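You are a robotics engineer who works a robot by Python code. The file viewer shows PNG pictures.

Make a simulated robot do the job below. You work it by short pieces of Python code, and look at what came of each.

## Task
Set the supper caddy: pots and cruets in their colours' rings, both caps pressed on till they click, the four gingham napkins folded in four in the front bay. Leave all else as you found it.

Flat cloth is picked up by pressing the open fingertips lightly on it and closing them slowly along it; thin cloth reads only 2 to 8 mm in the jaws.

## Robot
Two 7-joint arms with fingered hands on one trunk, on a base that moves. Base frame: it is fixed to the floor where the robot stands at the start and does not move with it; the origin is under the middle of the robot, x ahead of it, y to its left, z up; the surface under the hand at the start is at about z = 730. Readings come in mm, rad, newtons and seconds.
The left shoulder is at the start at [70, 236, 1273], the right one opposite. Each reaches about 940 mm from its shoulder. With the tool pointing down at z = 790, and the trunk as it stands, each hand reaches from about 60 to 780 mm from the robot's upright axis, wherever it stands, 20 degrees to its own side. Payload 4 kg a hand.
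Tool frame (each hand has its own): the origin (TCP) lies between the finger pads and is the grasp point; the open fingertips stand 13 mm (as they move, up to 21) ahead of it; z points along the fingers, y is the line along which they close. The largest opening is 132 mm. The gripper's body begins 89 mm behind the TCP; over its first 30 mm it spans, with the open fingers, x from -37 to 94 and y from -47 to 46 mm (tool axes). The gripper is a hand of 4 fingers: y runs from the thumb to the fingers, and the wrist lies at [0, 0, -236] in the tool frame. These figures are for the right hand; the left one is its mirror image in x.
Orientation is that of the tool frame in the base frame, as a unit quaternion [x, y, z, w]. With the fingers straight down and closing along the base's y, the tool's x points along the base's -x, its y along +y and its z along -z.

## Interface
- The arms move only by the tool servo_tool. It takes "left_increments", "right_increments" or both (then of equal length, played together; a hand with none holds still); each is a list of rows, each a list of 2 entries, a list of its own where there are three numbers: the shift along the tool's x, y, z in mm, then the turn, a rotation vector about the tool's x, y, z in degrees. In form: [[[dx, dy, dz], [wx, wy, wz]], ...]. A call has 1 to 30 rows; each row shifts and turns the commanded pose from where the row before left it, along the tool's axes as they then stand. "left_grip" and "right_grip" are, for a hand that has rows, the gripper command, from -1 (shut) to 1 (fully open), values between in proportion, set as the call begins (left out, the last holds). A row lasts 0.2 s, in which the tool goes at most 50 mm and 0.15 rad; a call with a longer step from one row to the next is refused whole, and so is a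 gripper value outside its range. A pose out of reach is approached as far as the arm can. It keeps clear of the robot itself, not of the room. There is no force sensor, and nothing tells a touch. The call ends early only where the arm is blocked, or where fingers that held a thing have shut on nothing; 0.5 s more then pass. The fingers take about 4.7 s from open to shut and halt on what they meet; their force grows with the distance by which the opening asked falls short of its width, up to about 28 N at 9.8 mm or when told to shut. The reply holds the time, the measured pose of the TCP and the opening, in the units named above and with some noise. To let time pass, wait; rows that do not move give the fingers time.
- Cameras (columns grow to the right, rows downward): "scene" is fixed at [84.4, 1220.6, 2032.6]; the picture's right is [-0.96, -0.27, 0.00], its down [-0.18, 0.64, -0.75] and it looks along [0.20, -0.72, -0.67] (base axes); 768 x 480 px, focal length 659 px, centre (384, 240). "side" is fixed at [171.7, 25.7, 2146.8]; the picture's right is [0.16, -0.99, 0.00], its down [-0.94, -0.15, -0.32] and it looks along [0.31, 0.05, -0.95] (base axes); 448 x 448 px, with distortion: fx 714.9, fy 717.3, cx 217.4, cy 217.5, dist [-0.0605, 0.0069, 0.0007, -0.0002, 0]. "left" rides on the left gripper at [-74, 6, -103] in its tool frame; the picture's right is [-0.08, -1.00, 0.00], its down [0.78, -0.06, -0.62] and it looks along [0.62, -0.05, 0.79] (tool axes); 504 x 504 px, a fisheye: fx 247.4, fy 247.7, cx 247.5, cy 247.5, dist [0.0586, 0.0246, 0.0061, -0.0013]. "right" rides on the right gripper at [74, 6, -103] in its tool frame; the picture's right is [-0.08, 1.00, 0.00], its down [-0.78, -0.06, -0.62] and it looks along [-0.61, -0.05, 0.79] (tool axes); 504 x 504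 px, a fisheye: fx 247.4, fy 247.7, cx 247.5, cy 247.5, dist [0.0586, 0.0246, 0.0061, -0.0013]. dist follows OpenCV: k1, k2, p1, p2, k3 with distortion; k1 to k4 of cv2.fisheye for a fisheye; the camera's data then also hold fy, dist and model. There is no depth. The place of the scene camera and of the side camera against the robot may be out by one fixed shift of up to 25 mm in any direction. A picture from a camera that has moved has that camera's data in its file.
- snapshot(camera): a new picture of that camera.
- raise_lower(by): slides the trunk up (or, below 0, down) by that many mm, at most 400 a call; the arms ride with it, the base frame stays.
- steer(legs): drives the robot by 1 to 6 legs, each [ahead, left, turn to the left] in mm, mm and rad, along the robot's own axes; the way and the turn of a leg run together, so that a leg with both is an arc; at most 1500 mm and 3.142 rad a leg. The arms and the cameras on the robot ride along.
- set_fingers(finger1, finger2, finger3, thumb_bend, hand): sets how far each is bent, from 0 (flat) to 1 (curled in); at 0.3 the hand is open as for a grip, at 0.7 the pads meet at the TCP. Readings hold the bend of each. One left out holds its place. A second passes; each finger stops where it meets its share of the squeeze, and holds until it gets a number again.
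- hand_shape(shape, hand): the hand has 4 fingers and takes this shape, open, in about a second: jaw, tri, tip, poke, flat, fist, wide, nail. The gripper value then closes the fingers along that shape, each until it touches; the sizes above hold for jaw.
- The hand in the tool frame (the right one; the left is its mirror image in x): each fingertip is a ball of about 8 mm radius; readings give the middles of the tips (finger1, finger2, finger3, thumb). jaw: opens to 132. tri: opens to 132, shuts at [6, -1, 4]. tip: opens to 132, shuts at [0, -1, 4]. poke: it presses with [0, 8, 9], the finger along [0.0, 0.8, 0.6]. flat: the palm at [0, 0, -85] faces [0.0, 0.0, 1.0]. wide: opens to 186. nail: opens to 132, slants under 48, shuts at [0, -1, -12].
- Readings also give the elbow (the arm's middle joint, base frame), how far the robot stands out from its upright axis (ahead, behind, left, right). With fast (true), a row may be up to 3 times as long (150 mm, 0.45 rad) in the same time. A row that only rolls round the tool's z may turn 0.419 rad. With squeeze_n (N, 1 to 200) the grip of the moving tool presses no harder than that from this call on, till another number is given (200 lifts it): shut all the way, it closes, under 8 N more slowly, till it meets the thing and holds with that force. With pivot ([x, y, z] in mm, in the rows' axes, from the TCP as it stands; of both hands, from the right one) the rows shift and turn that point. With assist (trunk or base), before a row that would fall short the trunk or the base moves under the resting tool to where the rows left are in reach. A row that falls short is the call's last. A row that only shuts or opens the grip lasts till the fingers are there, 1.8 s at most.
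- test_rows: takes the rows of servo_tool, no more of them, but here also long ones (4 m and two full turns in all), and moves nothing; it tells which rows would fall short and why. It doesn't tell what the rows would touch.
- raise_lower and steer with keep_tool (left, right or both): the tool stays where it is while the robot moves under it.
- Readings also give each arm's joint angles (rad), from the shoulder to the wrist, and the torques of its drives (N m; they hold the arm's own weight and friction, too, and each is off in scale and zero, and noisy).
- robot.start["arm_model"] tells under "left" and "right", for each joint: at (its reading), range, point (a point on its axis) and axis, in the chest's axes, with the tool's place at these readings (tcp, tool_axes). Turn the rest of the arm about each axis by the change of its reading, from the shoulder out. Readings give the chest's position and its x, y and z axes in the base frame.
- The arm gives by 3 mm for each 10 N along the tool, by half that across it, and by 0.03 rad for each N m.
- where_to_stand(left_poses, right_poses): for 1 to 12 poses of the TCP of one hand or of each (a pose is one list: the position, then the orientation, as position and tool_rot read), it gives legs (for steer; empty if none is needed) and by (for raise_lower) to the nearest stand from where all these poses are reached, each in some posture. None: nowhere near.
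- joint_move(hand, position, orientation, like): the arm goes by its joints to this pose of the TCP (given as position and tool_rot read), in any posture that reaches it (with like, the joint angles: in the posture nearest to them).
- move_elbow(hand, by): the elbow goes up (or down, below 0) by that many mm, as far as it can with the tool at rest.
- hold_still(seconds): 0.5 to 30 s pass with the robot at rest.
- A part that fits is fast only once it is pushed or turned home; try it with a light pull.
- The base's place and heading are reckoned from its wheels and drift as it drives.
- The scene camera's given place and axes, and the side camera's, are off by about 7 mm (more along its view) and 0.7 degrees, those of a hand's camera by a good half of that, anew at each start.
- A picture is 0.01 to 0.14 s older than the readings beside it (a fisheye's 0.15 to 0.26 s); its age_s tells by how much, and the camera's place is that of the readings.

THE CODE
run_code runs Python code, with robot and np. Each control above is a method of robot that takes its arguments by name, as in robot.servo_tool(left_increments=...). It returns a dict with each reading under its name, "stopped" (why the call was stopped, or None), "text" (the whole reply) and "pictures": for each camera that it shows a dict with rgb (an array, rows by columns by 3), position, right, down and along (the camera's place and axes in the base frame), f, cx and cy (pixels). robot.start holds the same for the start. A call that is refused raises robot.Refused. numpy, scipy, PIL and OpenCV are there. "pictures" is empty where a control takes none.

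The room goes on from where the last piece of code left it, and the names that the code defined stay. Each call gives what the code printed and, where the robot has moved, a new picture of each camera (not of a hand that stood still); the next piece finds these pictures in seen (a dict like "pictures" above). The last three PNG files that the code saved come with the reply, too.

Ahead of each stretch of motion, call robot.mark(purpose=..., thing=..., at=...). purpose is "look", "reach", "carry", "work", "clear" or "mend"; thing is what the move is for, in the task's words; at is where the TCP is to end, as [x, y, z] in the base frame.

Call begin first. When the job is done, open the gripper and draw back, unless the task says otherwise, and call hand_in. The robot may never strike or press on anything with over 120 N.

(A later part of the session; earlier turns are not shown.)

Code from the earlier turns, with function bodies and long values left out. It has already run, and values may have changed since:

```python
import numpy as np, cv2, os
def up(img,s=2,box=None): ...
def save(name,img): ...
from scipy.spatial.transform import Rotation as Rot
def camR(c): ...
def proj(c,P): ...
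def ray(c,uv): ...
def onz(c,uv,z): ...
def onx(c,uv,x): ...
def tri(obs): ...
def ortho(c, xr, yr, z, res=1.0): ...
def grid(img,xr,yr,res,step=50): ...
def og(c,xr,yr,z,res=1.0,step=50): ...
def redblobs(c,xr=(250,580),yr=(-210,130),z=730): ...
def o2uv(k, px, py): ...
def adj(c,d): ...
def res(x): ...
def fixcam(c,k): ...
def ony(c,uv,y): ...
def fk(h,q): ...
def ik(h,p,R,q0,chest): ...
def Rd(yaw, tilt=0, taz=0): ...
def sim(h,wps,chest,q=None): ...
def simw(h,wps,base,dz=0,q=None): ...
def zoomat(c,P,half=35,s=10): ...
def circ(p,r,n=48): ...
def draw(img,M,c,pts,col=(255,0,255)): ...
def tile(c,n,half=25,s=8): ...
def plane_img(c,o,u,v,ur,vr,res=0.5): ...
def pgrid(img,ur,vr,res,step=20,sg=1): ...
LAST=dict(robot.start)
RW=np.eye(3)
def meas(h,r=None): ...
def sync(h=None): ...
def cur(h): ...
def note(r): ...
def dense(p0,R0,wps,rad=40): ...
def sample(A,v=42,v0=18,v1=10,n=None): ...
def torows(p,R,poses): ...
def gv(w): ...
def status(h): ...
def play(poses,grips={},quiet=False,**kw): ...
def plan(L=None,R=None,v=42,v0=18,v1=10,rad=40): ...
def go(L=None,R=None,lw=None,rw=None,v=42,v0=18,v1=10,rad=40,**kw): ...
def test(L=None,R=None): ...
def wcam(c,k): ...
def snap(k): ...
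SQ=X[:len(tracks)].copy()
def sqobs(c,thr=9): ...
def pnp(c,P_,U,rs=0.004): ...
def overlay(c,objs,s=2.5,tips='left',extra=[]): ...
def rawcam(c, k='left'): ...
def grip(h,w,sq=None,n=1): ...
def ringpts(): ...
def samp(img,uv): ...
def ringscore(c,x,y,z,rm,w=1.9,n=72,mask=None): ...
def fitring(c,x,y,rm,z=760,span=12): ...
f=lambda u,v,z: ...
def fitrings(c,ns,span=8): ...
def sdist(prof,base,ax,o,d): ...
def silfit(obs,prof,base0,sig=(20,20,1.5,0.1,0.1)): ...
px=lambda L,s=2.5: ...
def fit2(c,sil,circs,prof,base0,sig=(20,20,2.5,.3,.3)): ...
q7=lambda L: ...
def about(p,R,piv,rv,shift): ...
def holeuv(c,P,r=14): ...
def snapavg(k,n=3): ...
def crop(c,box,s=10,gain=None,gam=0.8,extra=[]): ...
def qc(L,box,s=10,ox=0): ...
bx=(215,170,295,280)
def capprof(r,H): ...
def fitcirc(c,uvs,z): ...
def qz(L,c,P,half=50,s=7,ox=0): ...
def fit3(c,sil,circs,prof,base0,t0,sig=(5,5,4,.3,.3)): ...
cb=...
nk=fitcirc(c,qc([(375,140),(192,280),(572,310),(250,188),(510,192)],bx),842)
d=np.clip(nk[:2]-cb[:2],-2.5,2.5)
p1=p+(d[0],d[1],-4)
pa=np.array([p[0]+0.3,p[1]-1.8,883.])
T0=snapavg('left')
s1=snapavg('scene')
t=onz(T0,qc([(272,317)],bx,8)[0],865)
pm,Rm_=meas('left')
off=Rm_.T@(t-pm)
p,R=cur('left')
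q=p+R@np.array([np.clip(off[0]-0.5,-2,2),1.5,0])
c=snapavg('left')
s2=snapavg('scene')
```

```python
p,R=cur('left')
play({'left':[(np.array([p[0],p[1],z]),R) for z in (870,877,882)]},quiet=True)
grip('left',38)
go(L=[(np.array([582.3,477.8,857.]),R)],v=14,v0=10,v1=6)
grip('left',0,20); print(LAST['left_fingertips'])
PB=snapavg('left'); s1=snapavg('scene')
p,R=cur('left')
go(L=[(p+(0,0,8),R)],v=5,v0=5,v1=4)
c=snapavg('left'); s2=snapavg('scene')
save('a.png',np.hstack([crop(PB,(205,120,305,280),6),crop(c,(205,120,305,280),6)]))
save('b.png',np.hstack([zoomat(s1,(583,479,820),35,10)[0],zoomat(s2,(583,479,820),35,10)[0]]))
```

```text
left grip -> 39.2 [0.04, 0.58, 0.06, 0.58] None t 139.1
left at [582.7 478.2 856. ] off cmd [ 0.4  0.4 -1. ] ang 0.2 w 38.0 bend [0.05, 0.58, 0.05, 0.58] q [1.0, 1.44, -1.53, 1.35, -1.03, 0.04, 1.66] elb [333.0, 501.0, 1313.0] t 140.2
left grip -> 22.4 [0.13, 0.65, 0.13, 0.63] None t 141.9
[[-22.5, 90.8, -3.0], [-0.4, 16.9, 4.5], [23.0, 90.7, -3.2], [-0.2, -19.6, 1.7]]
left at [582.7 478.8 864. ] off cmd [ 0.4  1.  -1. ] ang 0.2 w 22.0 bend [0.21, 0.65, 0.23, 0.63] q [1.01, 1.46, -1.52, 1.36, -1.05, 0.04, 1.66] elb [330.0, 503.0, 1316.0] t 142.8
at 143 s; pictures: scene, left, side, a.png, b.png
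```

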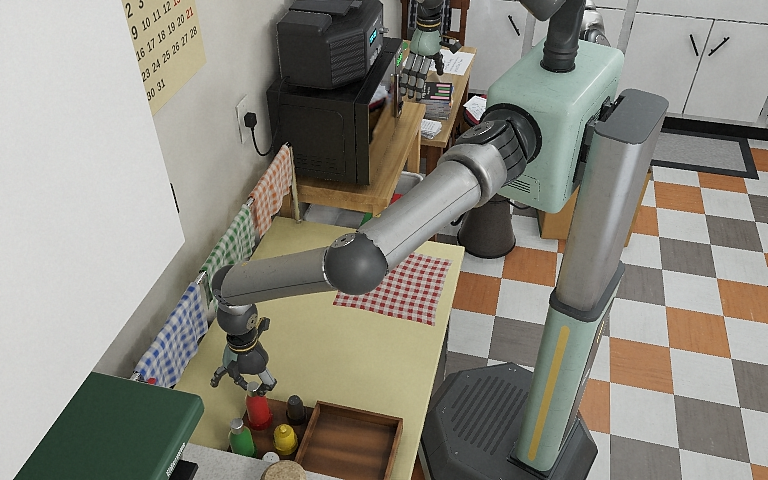

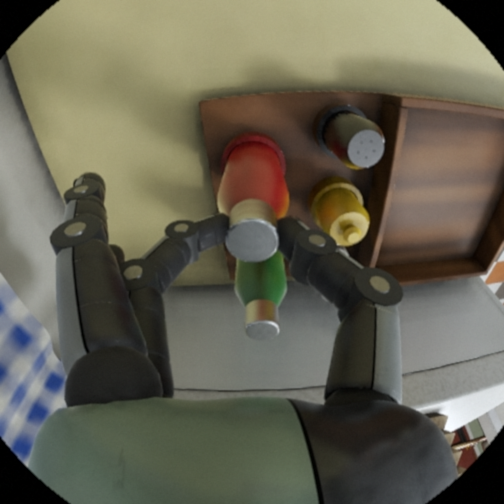

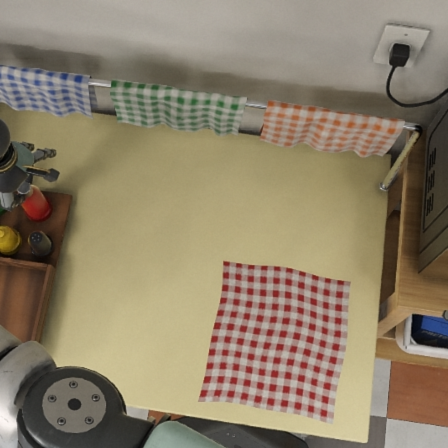

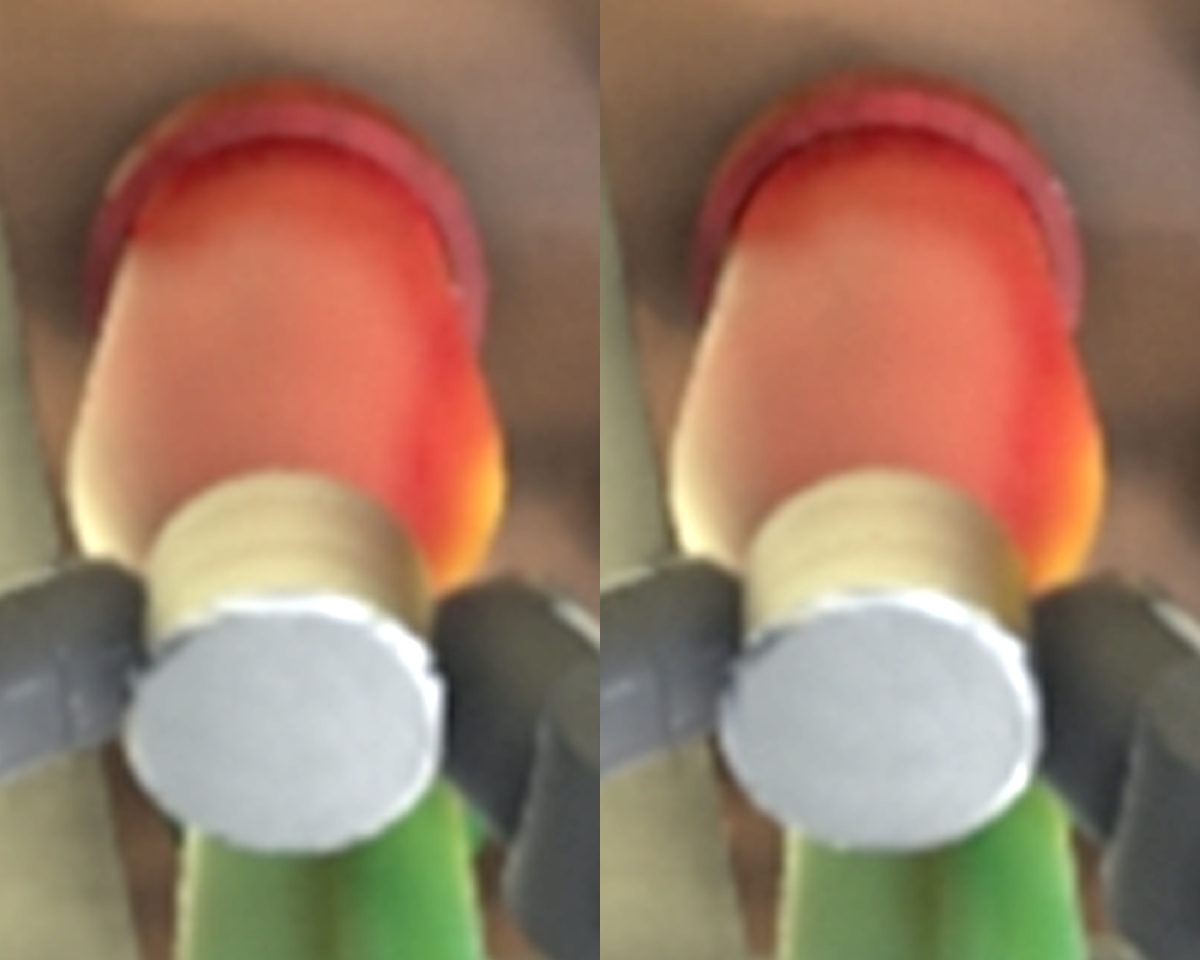

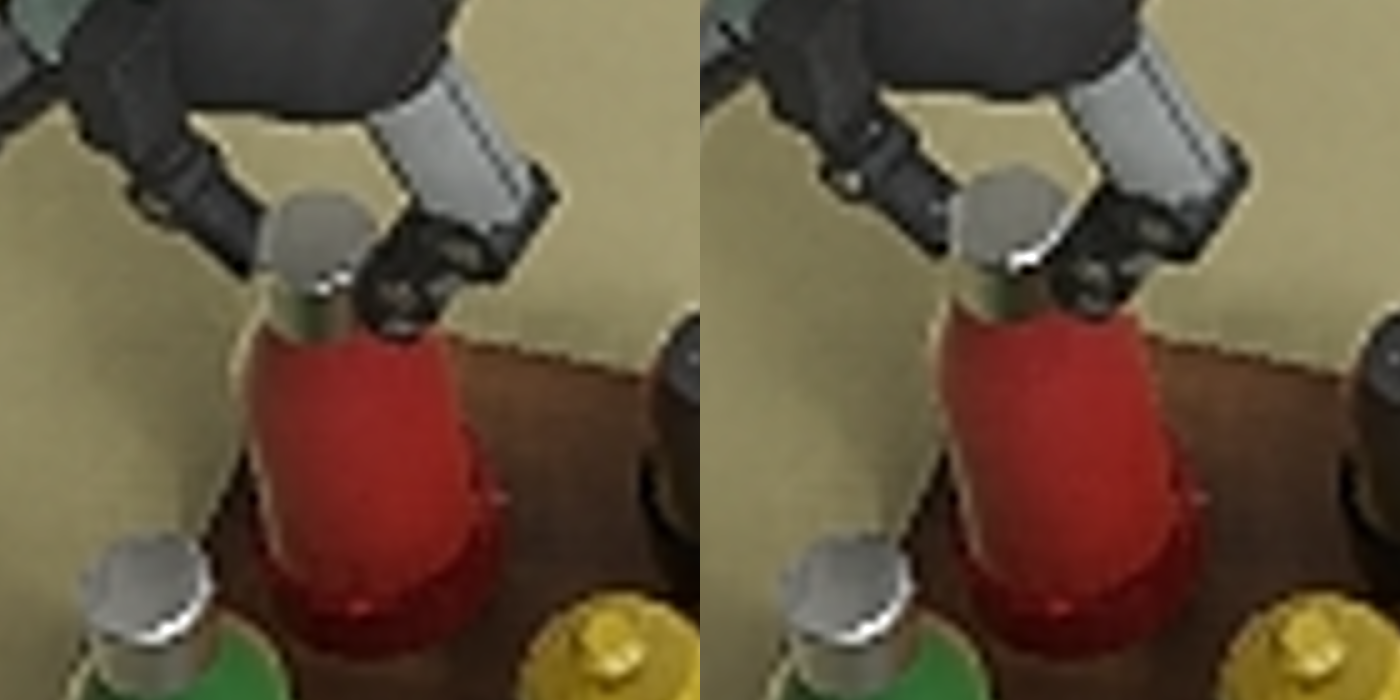

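```python
p,R=cur('left')
go(L=[(p+(0,0,-8.5),R)],v=4,v0=4,v1=3)
robot.mark(purpose='clear',thing='cap on the red cruet',at=[545,440,905])
grip('left',44)
p,R=cur('left')
go(L=[(p+(0,0,45),R),((540,400,915),R)],rad=20)
qL=LAST['left_joint angles']; qR=LAST['right_joint angles']
def reach(h,p,R,base,dz,q0):
    Rb=Rot.from_euler('z',base[2],degrees=True).as_matrix(); tb=np.array([base[0],base[1],0.]); chest=np.array([3,0,1273.+dz])
    best=None
    for qq in (q0,np.array(q0)*[1,1,0,1,1,1,1]+[0,0,-1.5,0,0,0,0]):
        q,e,el=ik(h,Rb.T@(np.array(p,float)-tb),Rb.T@R,np.array(qq,float),chest)
        if best is None or e<best[1]-1: best=(q,e,Rb@el+tb)
    return '%4.0f %s'%(best[1],np.round(best[2]).astype(int).tolist())
qL0=[1.5,0.8,-1.8,1.4,-1.0,0,1.9]; qR0=[1.5,0.8,-1.8,1.4,-1.0,0,-0.2]
for base in [(23,-5,-18),(40,0,0),(50,120,0),(50,200,0),(50,200,12),(60,250,5)]:
    print(base)
    print(' red  ',reach('left',(408,42,738),Rd(270),base,80,qL0),reach('right',(408,-118,738),Rd(90),base,80,qR0))
    for n,yc,x in (('orang',-68,761),('green',207,755),('blue ',485,748)):
        print(' '+n,reach('left',(x,yc+80,1025),Rd(270,30,0),base,80,qL0),reach('right',(x,yc-80,1025),Rd(90,30,0),base,80,qR0))
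    print(' bay  ',reach('left',(368,500,775),Rd(180),base,80,[1.3,1.6,-2,2,-0.9,0,0.5]))
```

```text
left at [582.5 478.6 855.8] off cmd [ 0.2  0.8 -0.7] ang 0.2 w 22.0 bend [0.25, 0.65, 0.26, 0.63] q [0.99, 1.44, -1.53, 1.35, -1.03, 0.04, 1.66] elb [332.0, 501.0, 1313.0] t 143.7
left grip -> 46.4 [0.03, 0.57, 0.02, 0.56] None t 145.4
left at [539.9 400.4 913.6] off cmd [-0.1  0.4 -1.4] ang 0.2 w 46.4 bend [0.03, 0.57, 0.01, 0.56] q [1.03, 1.57, -1.44, 1.78, -1.16, -0.08, 1.94] elb [301.0, 519.0, 1341.0] t 147.0
(23, -5, -18)
 red      0 [452, 293, 1185]    0 [321, -337, 1209]
 orang    0 [502, 271, 1351]    0 [363, -277, 1370]
 green    0 [384, 466, 1349]   79 [336, -191, 1228]
 blue     0 [317, 509, 1347]  258 [318, -183, 1194]
 bay      0 [248, 535, 1342]
(40, 0, 0)
 red      0 [396, 303, 1167]    0 [403, -356, 1210]
 orang    0 [457, 250, 1343]    0 [434, -358, 1381]
 green    0 [378, 457, 1348]    0 [424, -86, 1359]
 blue     0 [316, 516, 1349]  155 [391, -80, 1219]
 bay      0 [197, 569, 1303]
(50, 120, 0)
 red      0 [401, 308, 1154]    0 [366, -333, 1236]
 orang    0 [450, 246, 1337]    0 [398, -324, 1378]
 green    0 [431, 511, 1347]    0 [467, -109, 1378]
 blue     0 [324, 638, 1349]   69 [400, 37, 1215]
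 bay      0 [247, 672, 1282]
(50, 200, 0)
 red      0 [375, 304, 1156]    0 [326, -299, 1256]
 orang    9 [407, 285, 1226]    0 [367, -280, 1375]
 green    0 [455, 527, 1346]    0 [460, -105, 1381]
 blue     0 [348, 699, 1349]   16 [403, 115, 1218]
 bay      0 [293, 722, 1256]
(50, 200, 12)
 red      0 [226, 320, 1068]    0 [360, -295, 1273]
 orang   73 [376, 352, 1218]    0 [372, -298, 1359]
 green    0 [413, 497, 1341]    0 [497, -125, 1380]
 blue     0 [334, 670, 1347]    0 [467, 160, 1362]
 bay      0 [257, 715, 1239]
(60, 250, 5)
 red      6 [229, 346, 1060]    0 [320, -273, 1274]
 orang   65 [400, 362, 1213]    0 [354, -261, 1365]
 green    0 [455, 527, 1343]    0 [470, -112, 1380]
 blue     0 [365, 727, 1348]    0 [469, 161, 1367]
 bay      0 [313, 744, 1230]
at 147 s; pictures: scene, left, side
```

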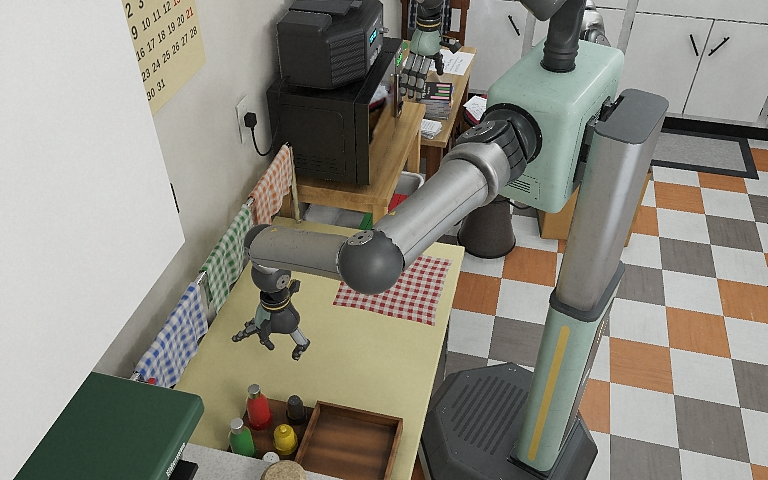

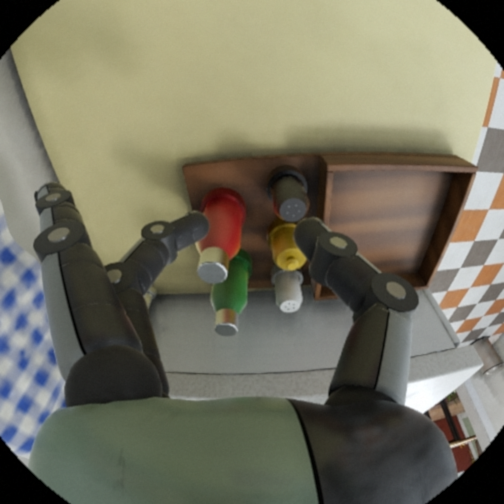

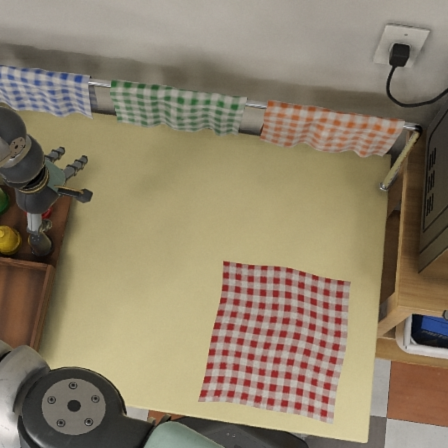

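```python
sd1=snapavg('side')
RW0=RW.copy()
robot.mark(purpose='reach',thing='red gingham napkin',at=[406,54,740])
note(robot.hand_shape(shape='jaw',hand='left')); sync()
R90=Rd(90)
Lw=[((470,210,890),Rd(180)),((410,60,810),Rd(95)),((408,47,772),R90)]
Rw_=[((400,-200,1000),Rd(35)),((408,-128,815),Rd(86)),((408,-123,772),R90)]
test(L=Lw+[((408,47,738),R90)],R=Rw_+[((408,-123,738),R90)])
save('a.png',og(sd1,(230,600),(-220,150),728,0.4))
```

```text
every row is in reach
left fingertips at the last pose, as now bent (base frame): [[333.0, 76.0, 729.0], [333.0, 53.0, 730.0], [331.0, 30.0, 731.0], [479.0, 54.0, 730.0]]
right fingertips at the last pose, as now bent (base frame): [[331.0, -140.0, 733.0], [331.0, -117.0, 733.0], [331.0, -94.0, 733.0], [480.0, -117.0, 734.0]]
at 148 s; pictures: scene, left, side, a.png
```

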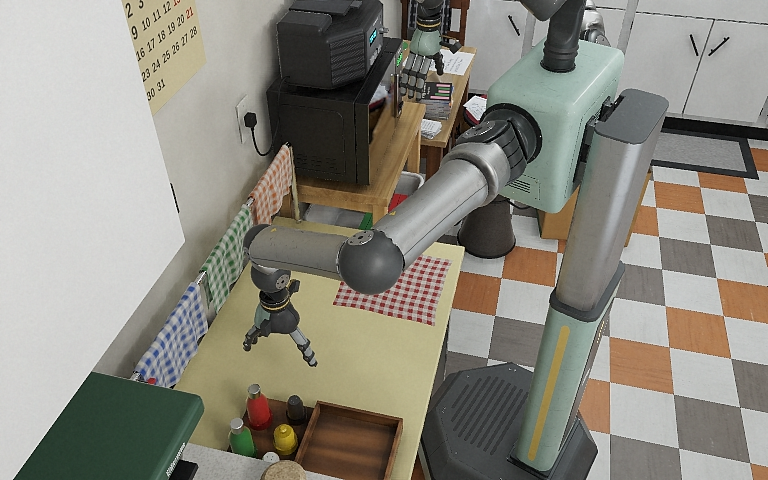

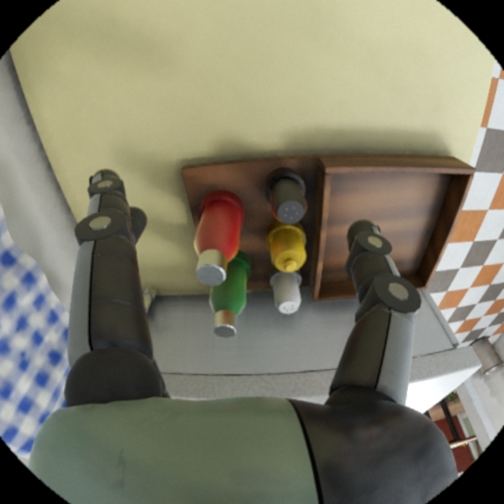

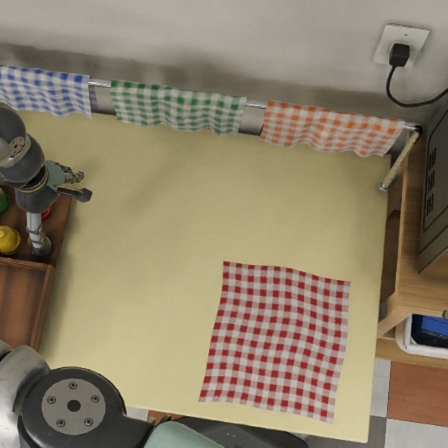

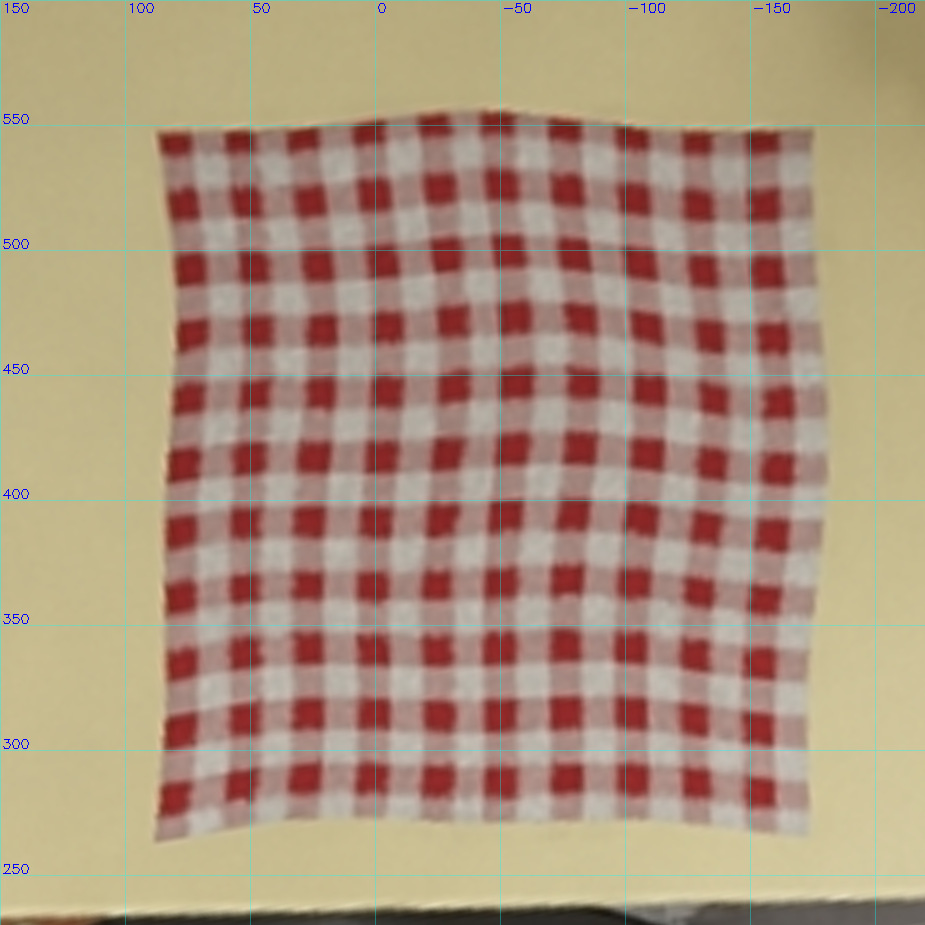

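```python
Lw=[((470,210,890),Rd(180)),((411,55,810),Rd(95)),((409,41,772),R90)]
Rw_=[((400,-200,1000),Rd(35)),((409,-135,815),Rd(86)),((409,-131,772),R90)]
go(L=Lw,R=Rw_,lw=56,rw=56,rad=35)
cl=snapavg('left'); cr=snapavg('right')
for h,c in (('left',cl),('right',cr)):
    try:
        P_,U=sqobs(c,10); d,e=pnp(c,P_,U); print(h,len(P_),d[:3],np.degrees(d[3:]).round(2).tolist(),e)
    except Exception as ex: print(h,'fail',ex)
    print(LAST[h+'_fingertips'])
save('a.png',np.hstack([overlay(cl,[],1.6,'left',[circ(p,2,8) for p in SQ]),overlay(cr,[],1.6,'right',[circ(p,2,8) for p in SQ])]))
```

```text
left at [409.6  40.9 771.1] off cmd [ 0.6 -0.1 -0.9] ang 0.5 w 55.6 bend [0.53, 0.53, 0.53, 0.53] q [1.01, 0.68, -1.8, 1.89, -1.13, -0.59, -0.12] elb [455.0, 307.0, 1192.0] t 154.2
right at [ 407.6 -131.5  773. ] off cmd [-1.4 -0.5  1. ] ang 0.3 w 55.6 bend [0.53, 0.53, 0.53, 0.53] q [1.34, 0.04, -2.19, 1.55, -0.94, -0.23, -0.38] elb [339.0, -343.0, 1255.0] t 154.2
left 50 [1.1 3.4 0.3] [-0.79, -0.02, 0.04] 0.39565767426300125
[[-22.5, 35.8, 5.2], [0.6, 34.8, 4.2], [22.7, 37.2, 4.8], [0.2, -37.5, 3.8]]
right 47 [ 1.3  9.  -3.2] [0.49, 0.17, -0.31] 0.2990726258754201
[[23.4, 35.9, 5.7], [-0.1, 35.3, 6.1], [-23.2, 36.0, 6.1], [-0.4, -38.4, 2.8]]
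at 154 s; pictures: scene, right, left, side, a.png
```

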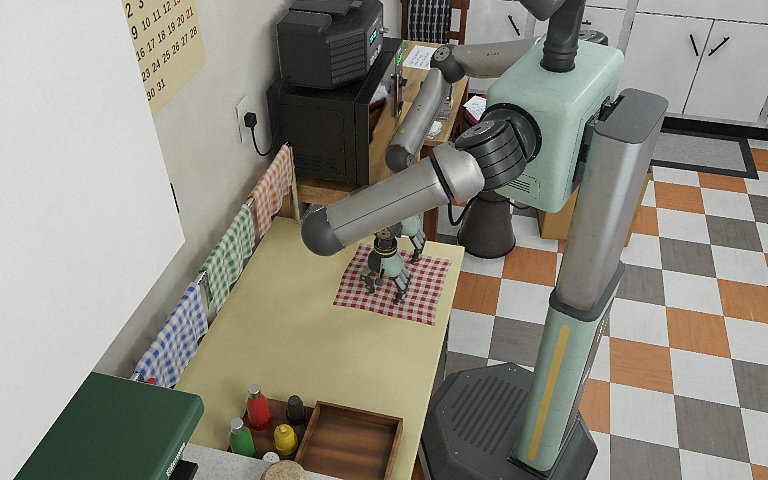

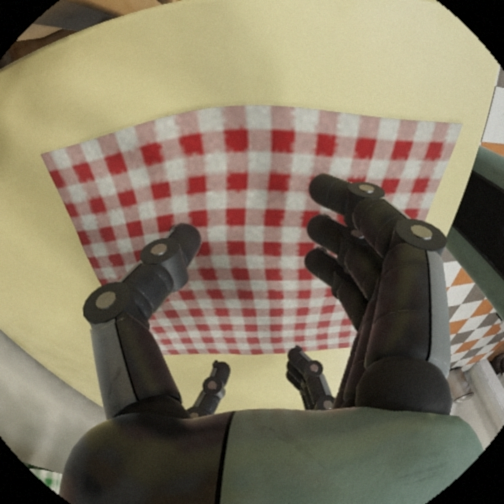

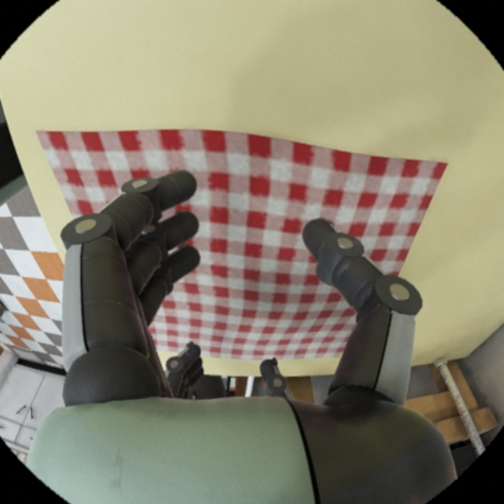

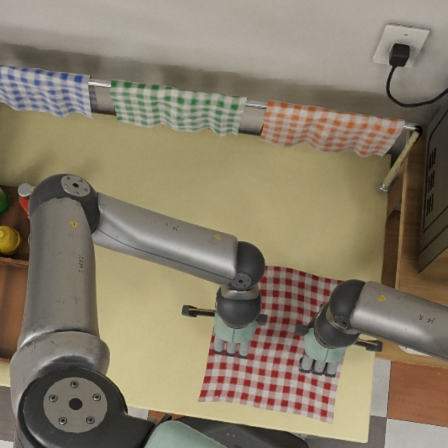

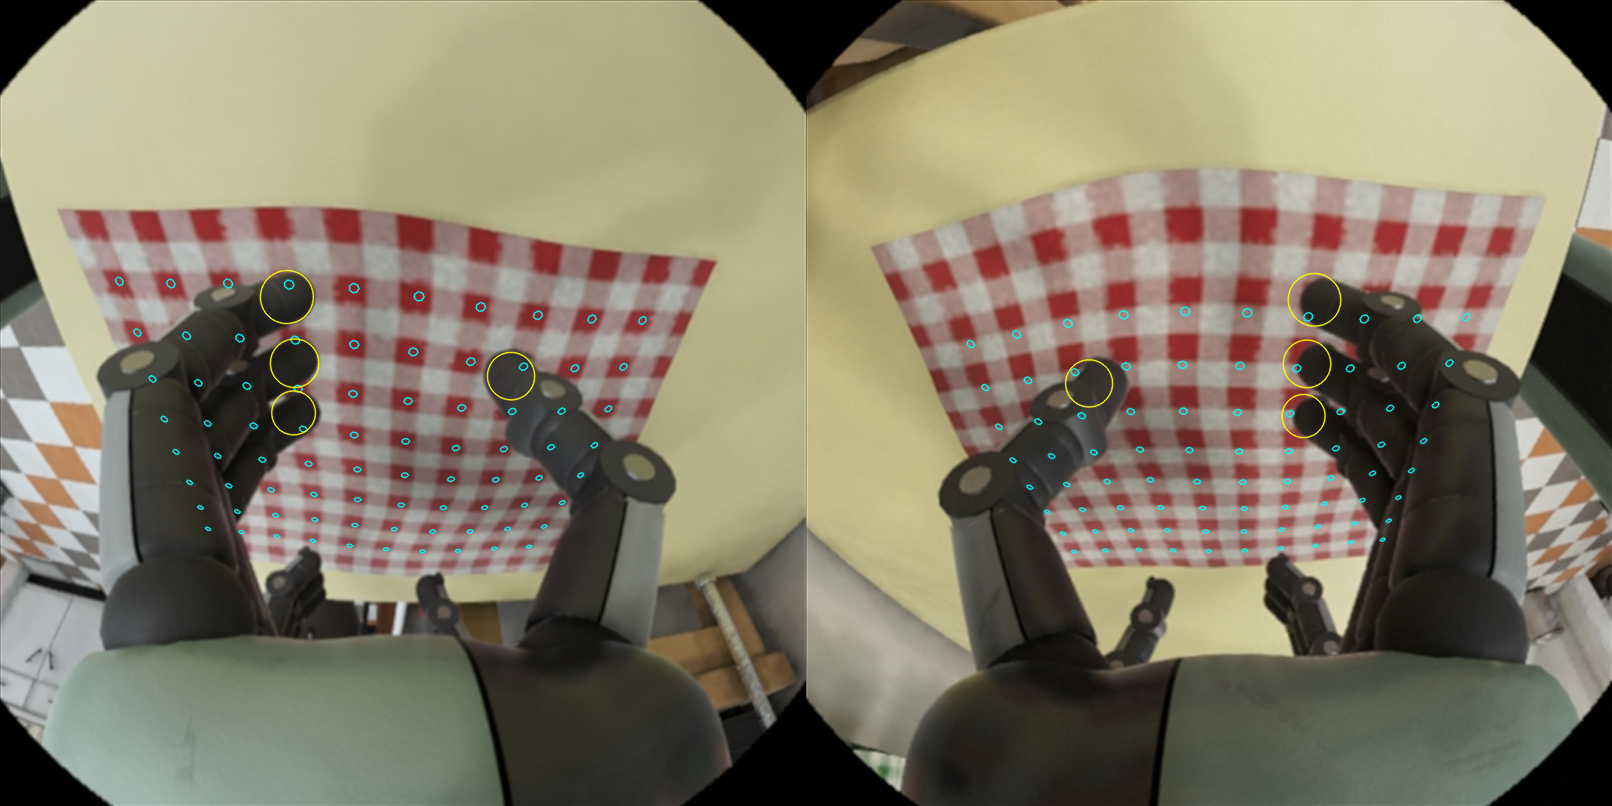

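```python
Rk=Rd(90,1.5,180)
go(L=[((407,39,739),Rk)],R=[((408,-136,741),Rk)],v=10,v0=10,v1=4)
for h in('left','right'): print(LAST[h+'_fingertips'],LAST[h+'_joint torques'])
cl=snapavg('left'); cr=snapavg('right')
save('a.png',np.hstack([crop(cl,(120,140,390,330),3),crop(cr,(120,140,390,330),3)]))
```

```text
left at [407.6  38.6 742.4] off cmd [ 0.6 -0.4  3.4] ang 0.6 w 55.6 bend [0.53, 0.54, 0.53, 0.53] q [0.96, 0.65, -1.81, 1.79, -1.04, -0.58, -0.22] elb [449.0, 301.0, 1179.0] t 155.5
right at [ 407.  -137.   743.8] off cmd [-1.  -1.   2.8] ang 0.4 w 56.0 bend [0.53, 0.53, 0.53, 0.53] q [1.26, 0.04, -2.19, 1.44, -0.92, -0.22, -0.46] elb [332.0, -339.0, 1231.0] t 155.5
[[-22.5, 35.8, 5.2], [0.6, 34.8, 4.2], [22.7, 37.2, 4.8], [0.3, -37.4, 2.5]] [10.4, 0.66, 3.0, 1.76, 0.58, 0.67, 0.03]
[[23.4, 35.9, 5.7], [-0.1, 35.3, 6.1], [-23.2, 36.0, 6.1], [-0.4, -36.8, 2.4]] [15.77, -1.19, 5.52, 1.34, -0.15, -0.06, 0.1]
at 155 s; pictures: scene, right, left, side, a.png
```

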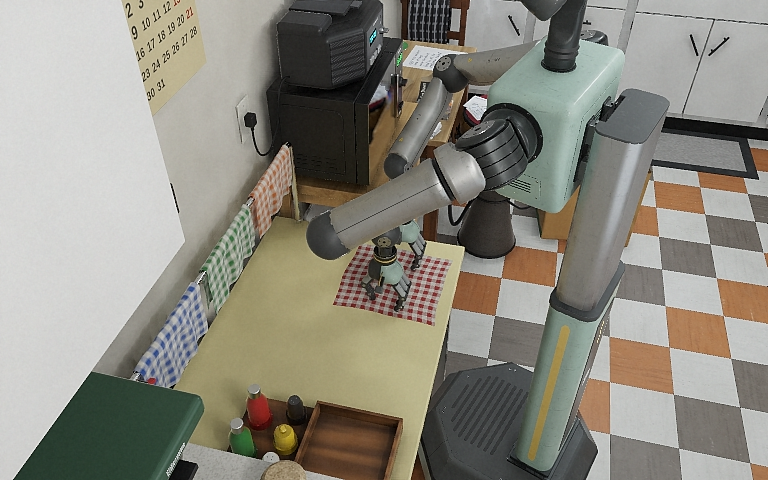

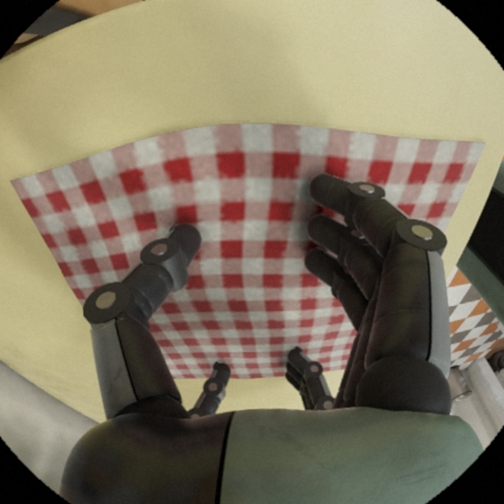

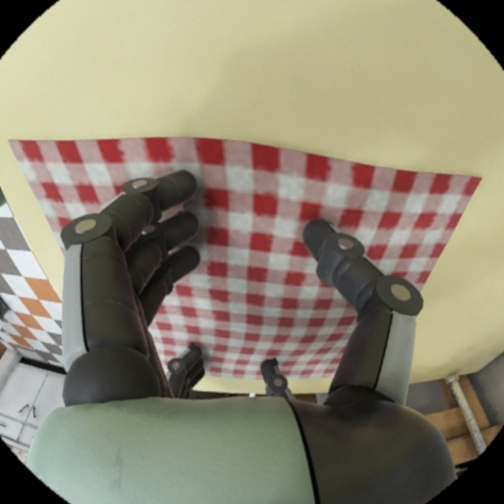

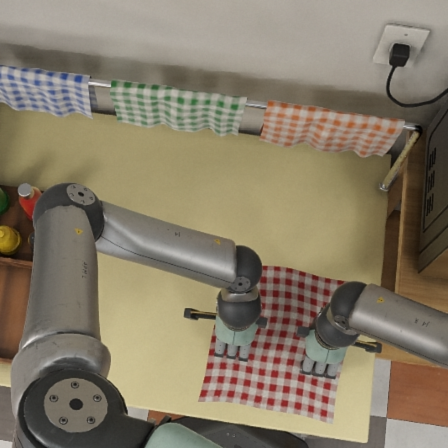

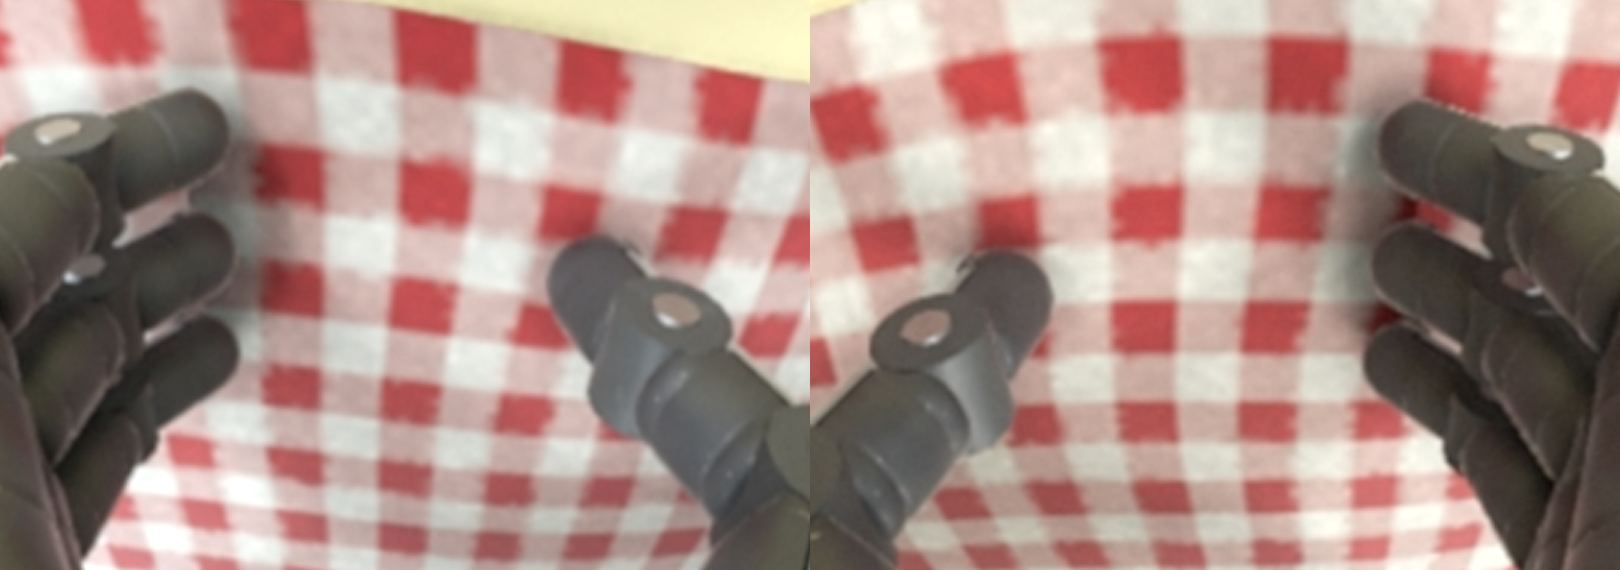

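```python
robot.mark(purpose='work',thing='red gingham napkin',at=[405,46,740])
pl,Rl=cur('left'); pr,Rr_=cur('right')
r=play({'left':[(pl+(0,0,1.5),Rl)]*10,'right':[(pr,Rr_)]*10},{'left':-1,'right':-1},squeeze_n=7.5)
for h in('left','right'): print(LAST[h+'_fingertips'])
cl=snapavg('left'); cr=snapavg('right')
save('a.png',np.hstack([crop(cl,(120,120,390,330),3),crop(cr,(120,120,390,330),3)]))
```

```text
left at [407.8  37.3 742.7] off cmd [ 0.8 -1.7  2.2] ang 0.4 w 11.6 bend [0.69, 0.7, 0.71, 0.63] q [0.96, 0.65, -1.81, 1.79, -1.05, -0.57, -0.22] elb [449.0, 301.0, 1179.0] t 158.0
right at [ 409.7 -136.8  745.3] off cmd [ 1.7 -0.8  4.3] ang 0.6 w 0.0 bend [0.72, 0.71, 0.72, 0.67] q [1.27, 0.04, -2.19, 1.44, -0.92, -0.22, -0.46] elb [332.0, -340.0, 1232.0] t 158.0
[[-23.0, 9.5, 4.4], [-0.1, 7.9, 5.1], [23.6, 5.9, 5.1], [0.2, -19.8, 2.6]]
[[22.0, 2.3, 5.9], [-0.2, 2.9, 6.7], [-22.6, 0.9, 6.1], [0.3, -18.3, 4.9]]
at 158 s; pictures: scene, right, left, side, a.png
```

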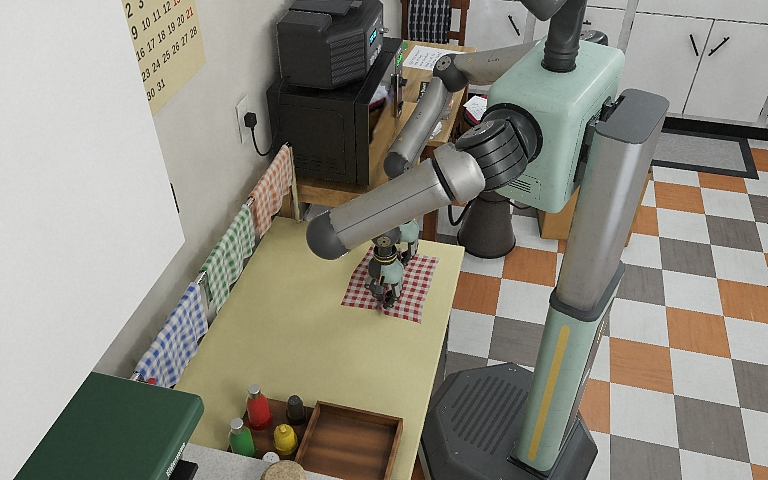

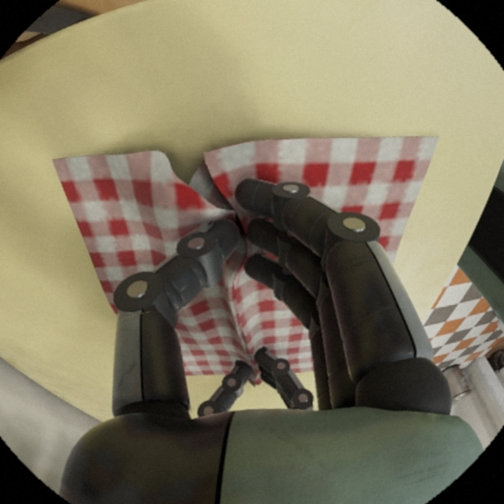

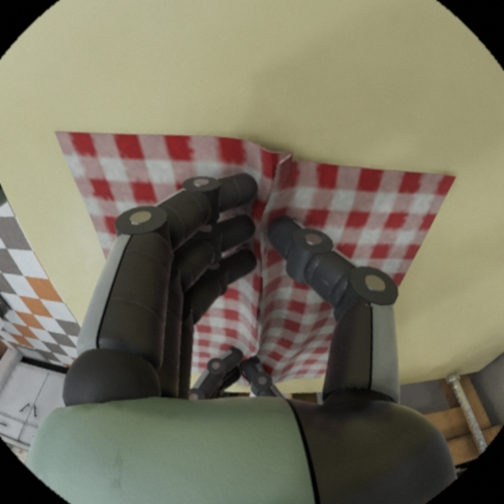

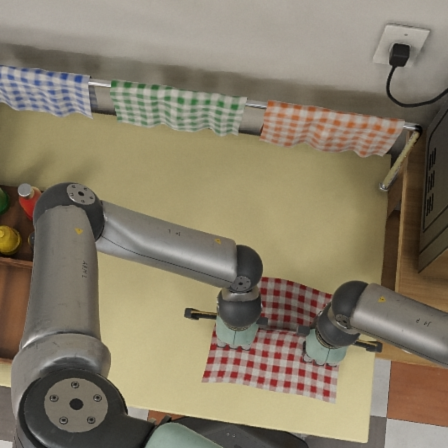

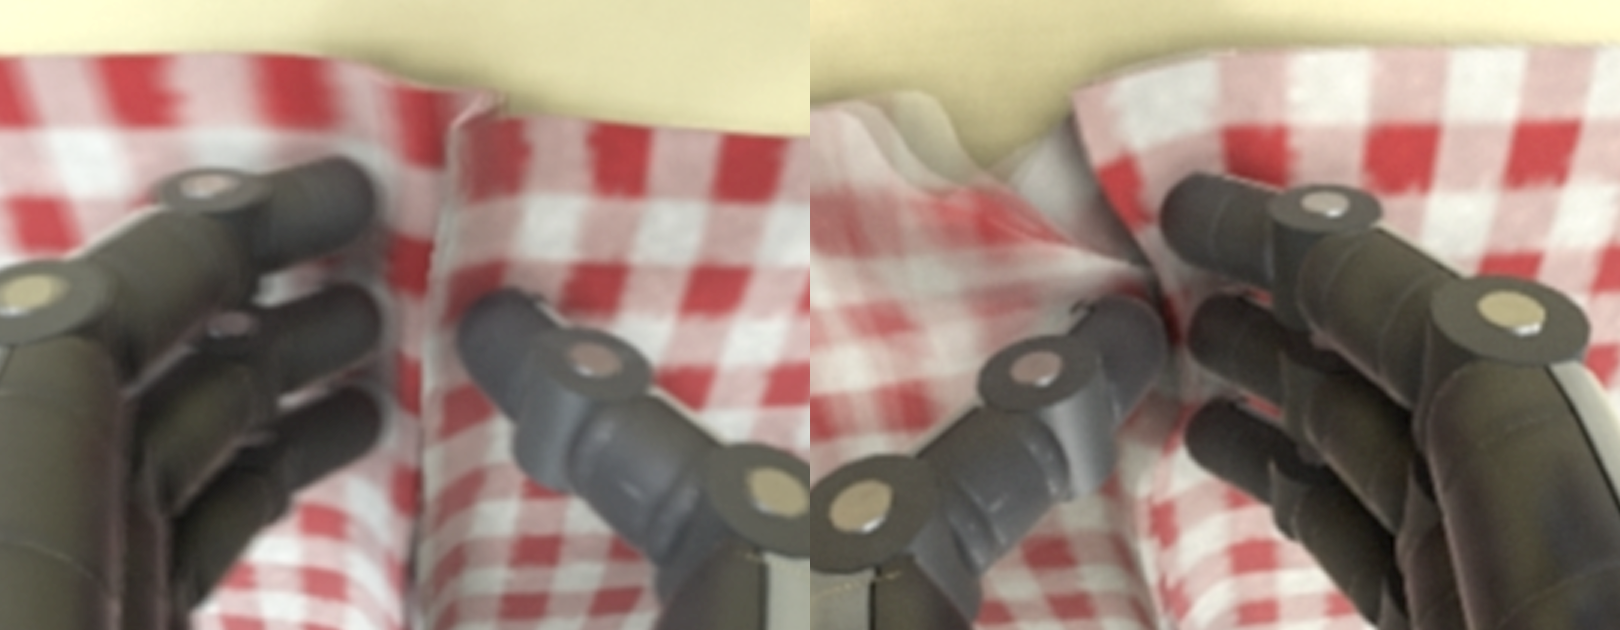

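```python
pl,Rl=cur('left'); pr,Rr_=cur('right')
r=play({'left':[(pl+(0,0,z),Rl) for z in (0,0.5,1,1.5,2)],'right':[(pr+(0,0,z),Rr_) for z in (0.5,1,2,3,4)]},{'left':-1,'right':-1},squeeze_n=20)
for h in('left','right'): print(LAST[h+'_fingertips'])
cl=snap('left'); cr=snap('right')
save('a.png',np.hstack([crop(cl,(120,120,390,400),3),crop(cr,(120,120,390,400),3)]))
```

```text
left at [407.8  36.9 742.6] off cmd [ 0.8 -2.1  0.1] ang 0.3 w 1.6 bend [0.76, 0.72, 0.75, 0.66] q [0.96, 0.66, -1.81, 1.79, -1.04, -0.57, -0.22] elb [449.0, 302.0, 1179.0] t 160.5
right at [ 406.8 -135.8  746.5] off cmd [-1.2  0.2  1.5] ang 0.3 w 0.0 bend [0.76, 0.71, 0.74, 0.67] q [1.27, 0.04, -2.18, 1.45, -0.92, -0.21, -0.46] elb [332.0, -341.0, 1232.0] t 160.5
[[-23.0, -5.3, 1.2], [0.0, 4.1, 5.1], [23.3, -5.1, 2.5], [-0.1, -14.3, 2.5]]
[[23.5, -6.5, 2.1], [0.2, 4.0, 7.3], [-23.8, -2.7, 2.8], [0.1, -13.4, 2.3]]
at 160 s; pictures: scene, side, a.png
```

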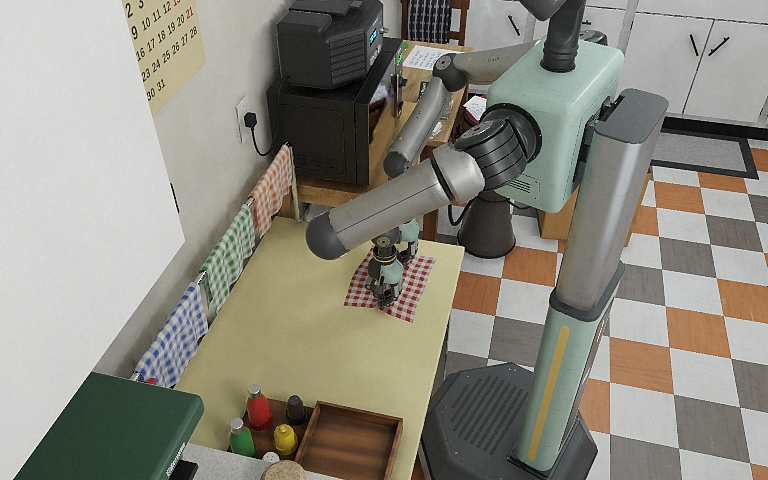

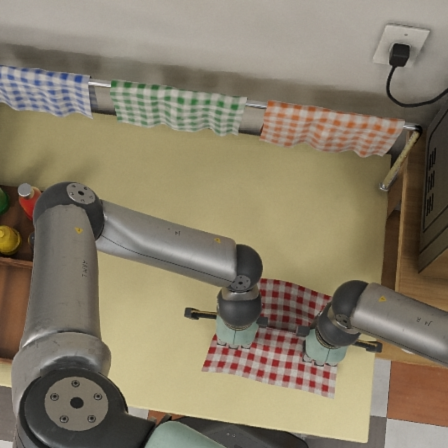

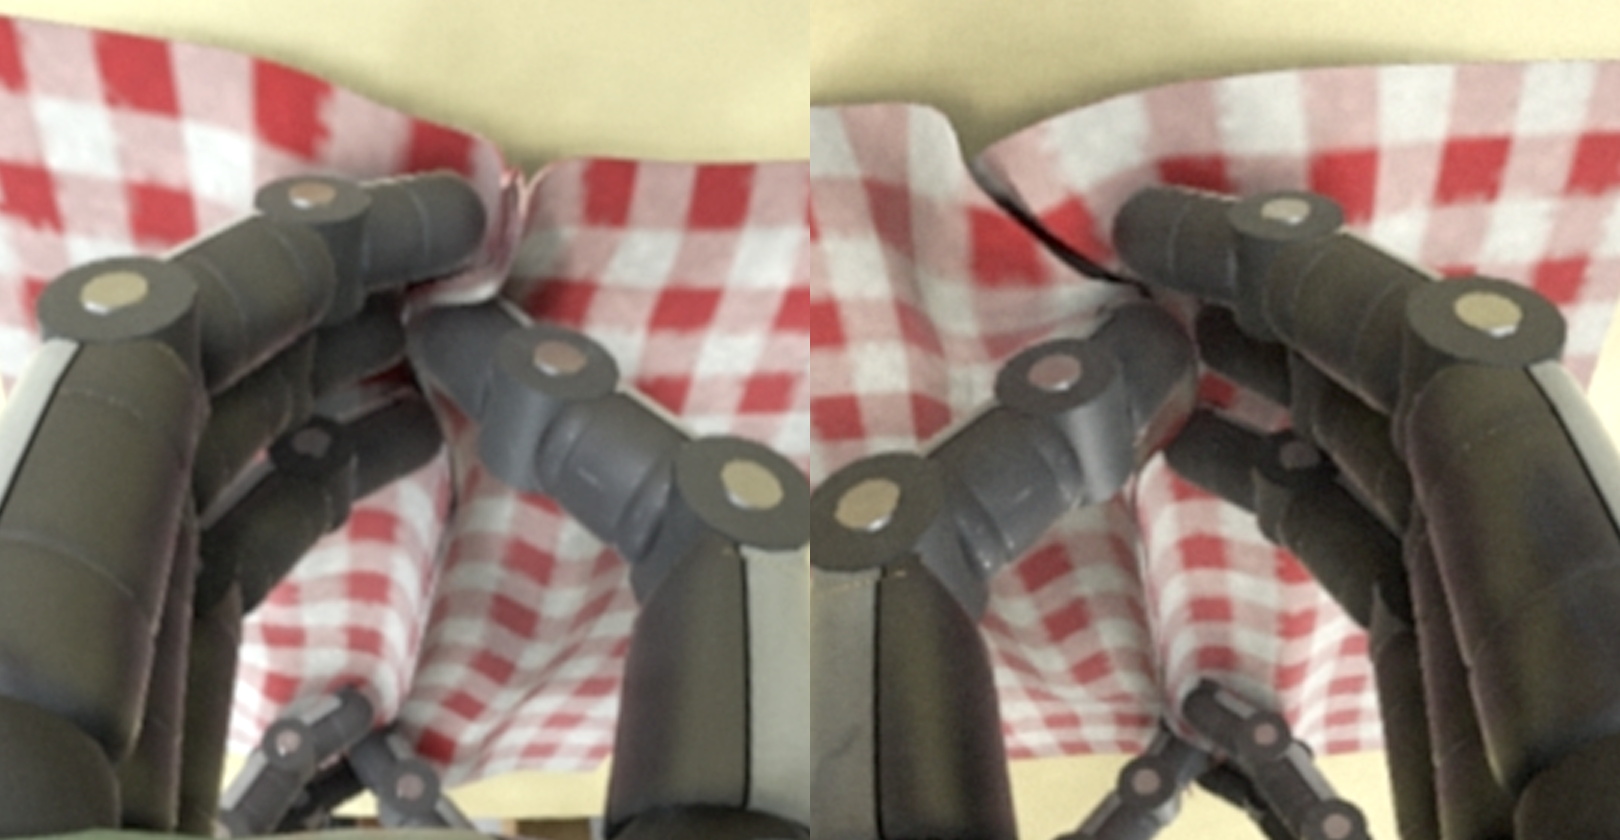

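```python
pl,Rl=cur('left'); pr,Rr_=cur('right')
robot.mark(purpose='work',thing='red gingham napkin',at=[405,70,885])
go(L=[(pl+(0,0,50),Rl),((407,75,885),Rl)],R=[(pr+(0,0,50),Rr_),((408,-100,887),Rr_)],v=16,v0=8,v1=8,rad=25)
cl=snap('left'); cr=snap('right'); s1=snapavg('scene')
save('a.png',np.hstack([crop(cl,(100,60,400,420),2.6),crop(cr,(100,60,400,420),2.6)]))
save('b.png',zoomat(s1,(408,-10,820),70,7)[0])
```

```text
left at [407.   73.3 883.7] off cmd [ 0.  -1.7 -1.3] ang 0.2 w 0.0 bend [0.77, 0.71, 0.75, 0.67] q [1.33, 0.82, -1.89, 2.22, -1.26, -0.4, 0.1] elb [475.0, 343.0, 1282.0] t 163.2
right at [407.1 -99.6 887.3] off cmd [-0.9  0.4  0.3] ang 0.3 w 0.0 bend [0.77, 0.71, 0.75, 0.67] q [1.5, 0.04, -1.98, 1.75, -1.18, -0.13, -0.2] elb [351.0, -345.0, 1314.0] t 163.2
at 164 s; pictures: scene, right, left, side, a.png, b.png
```

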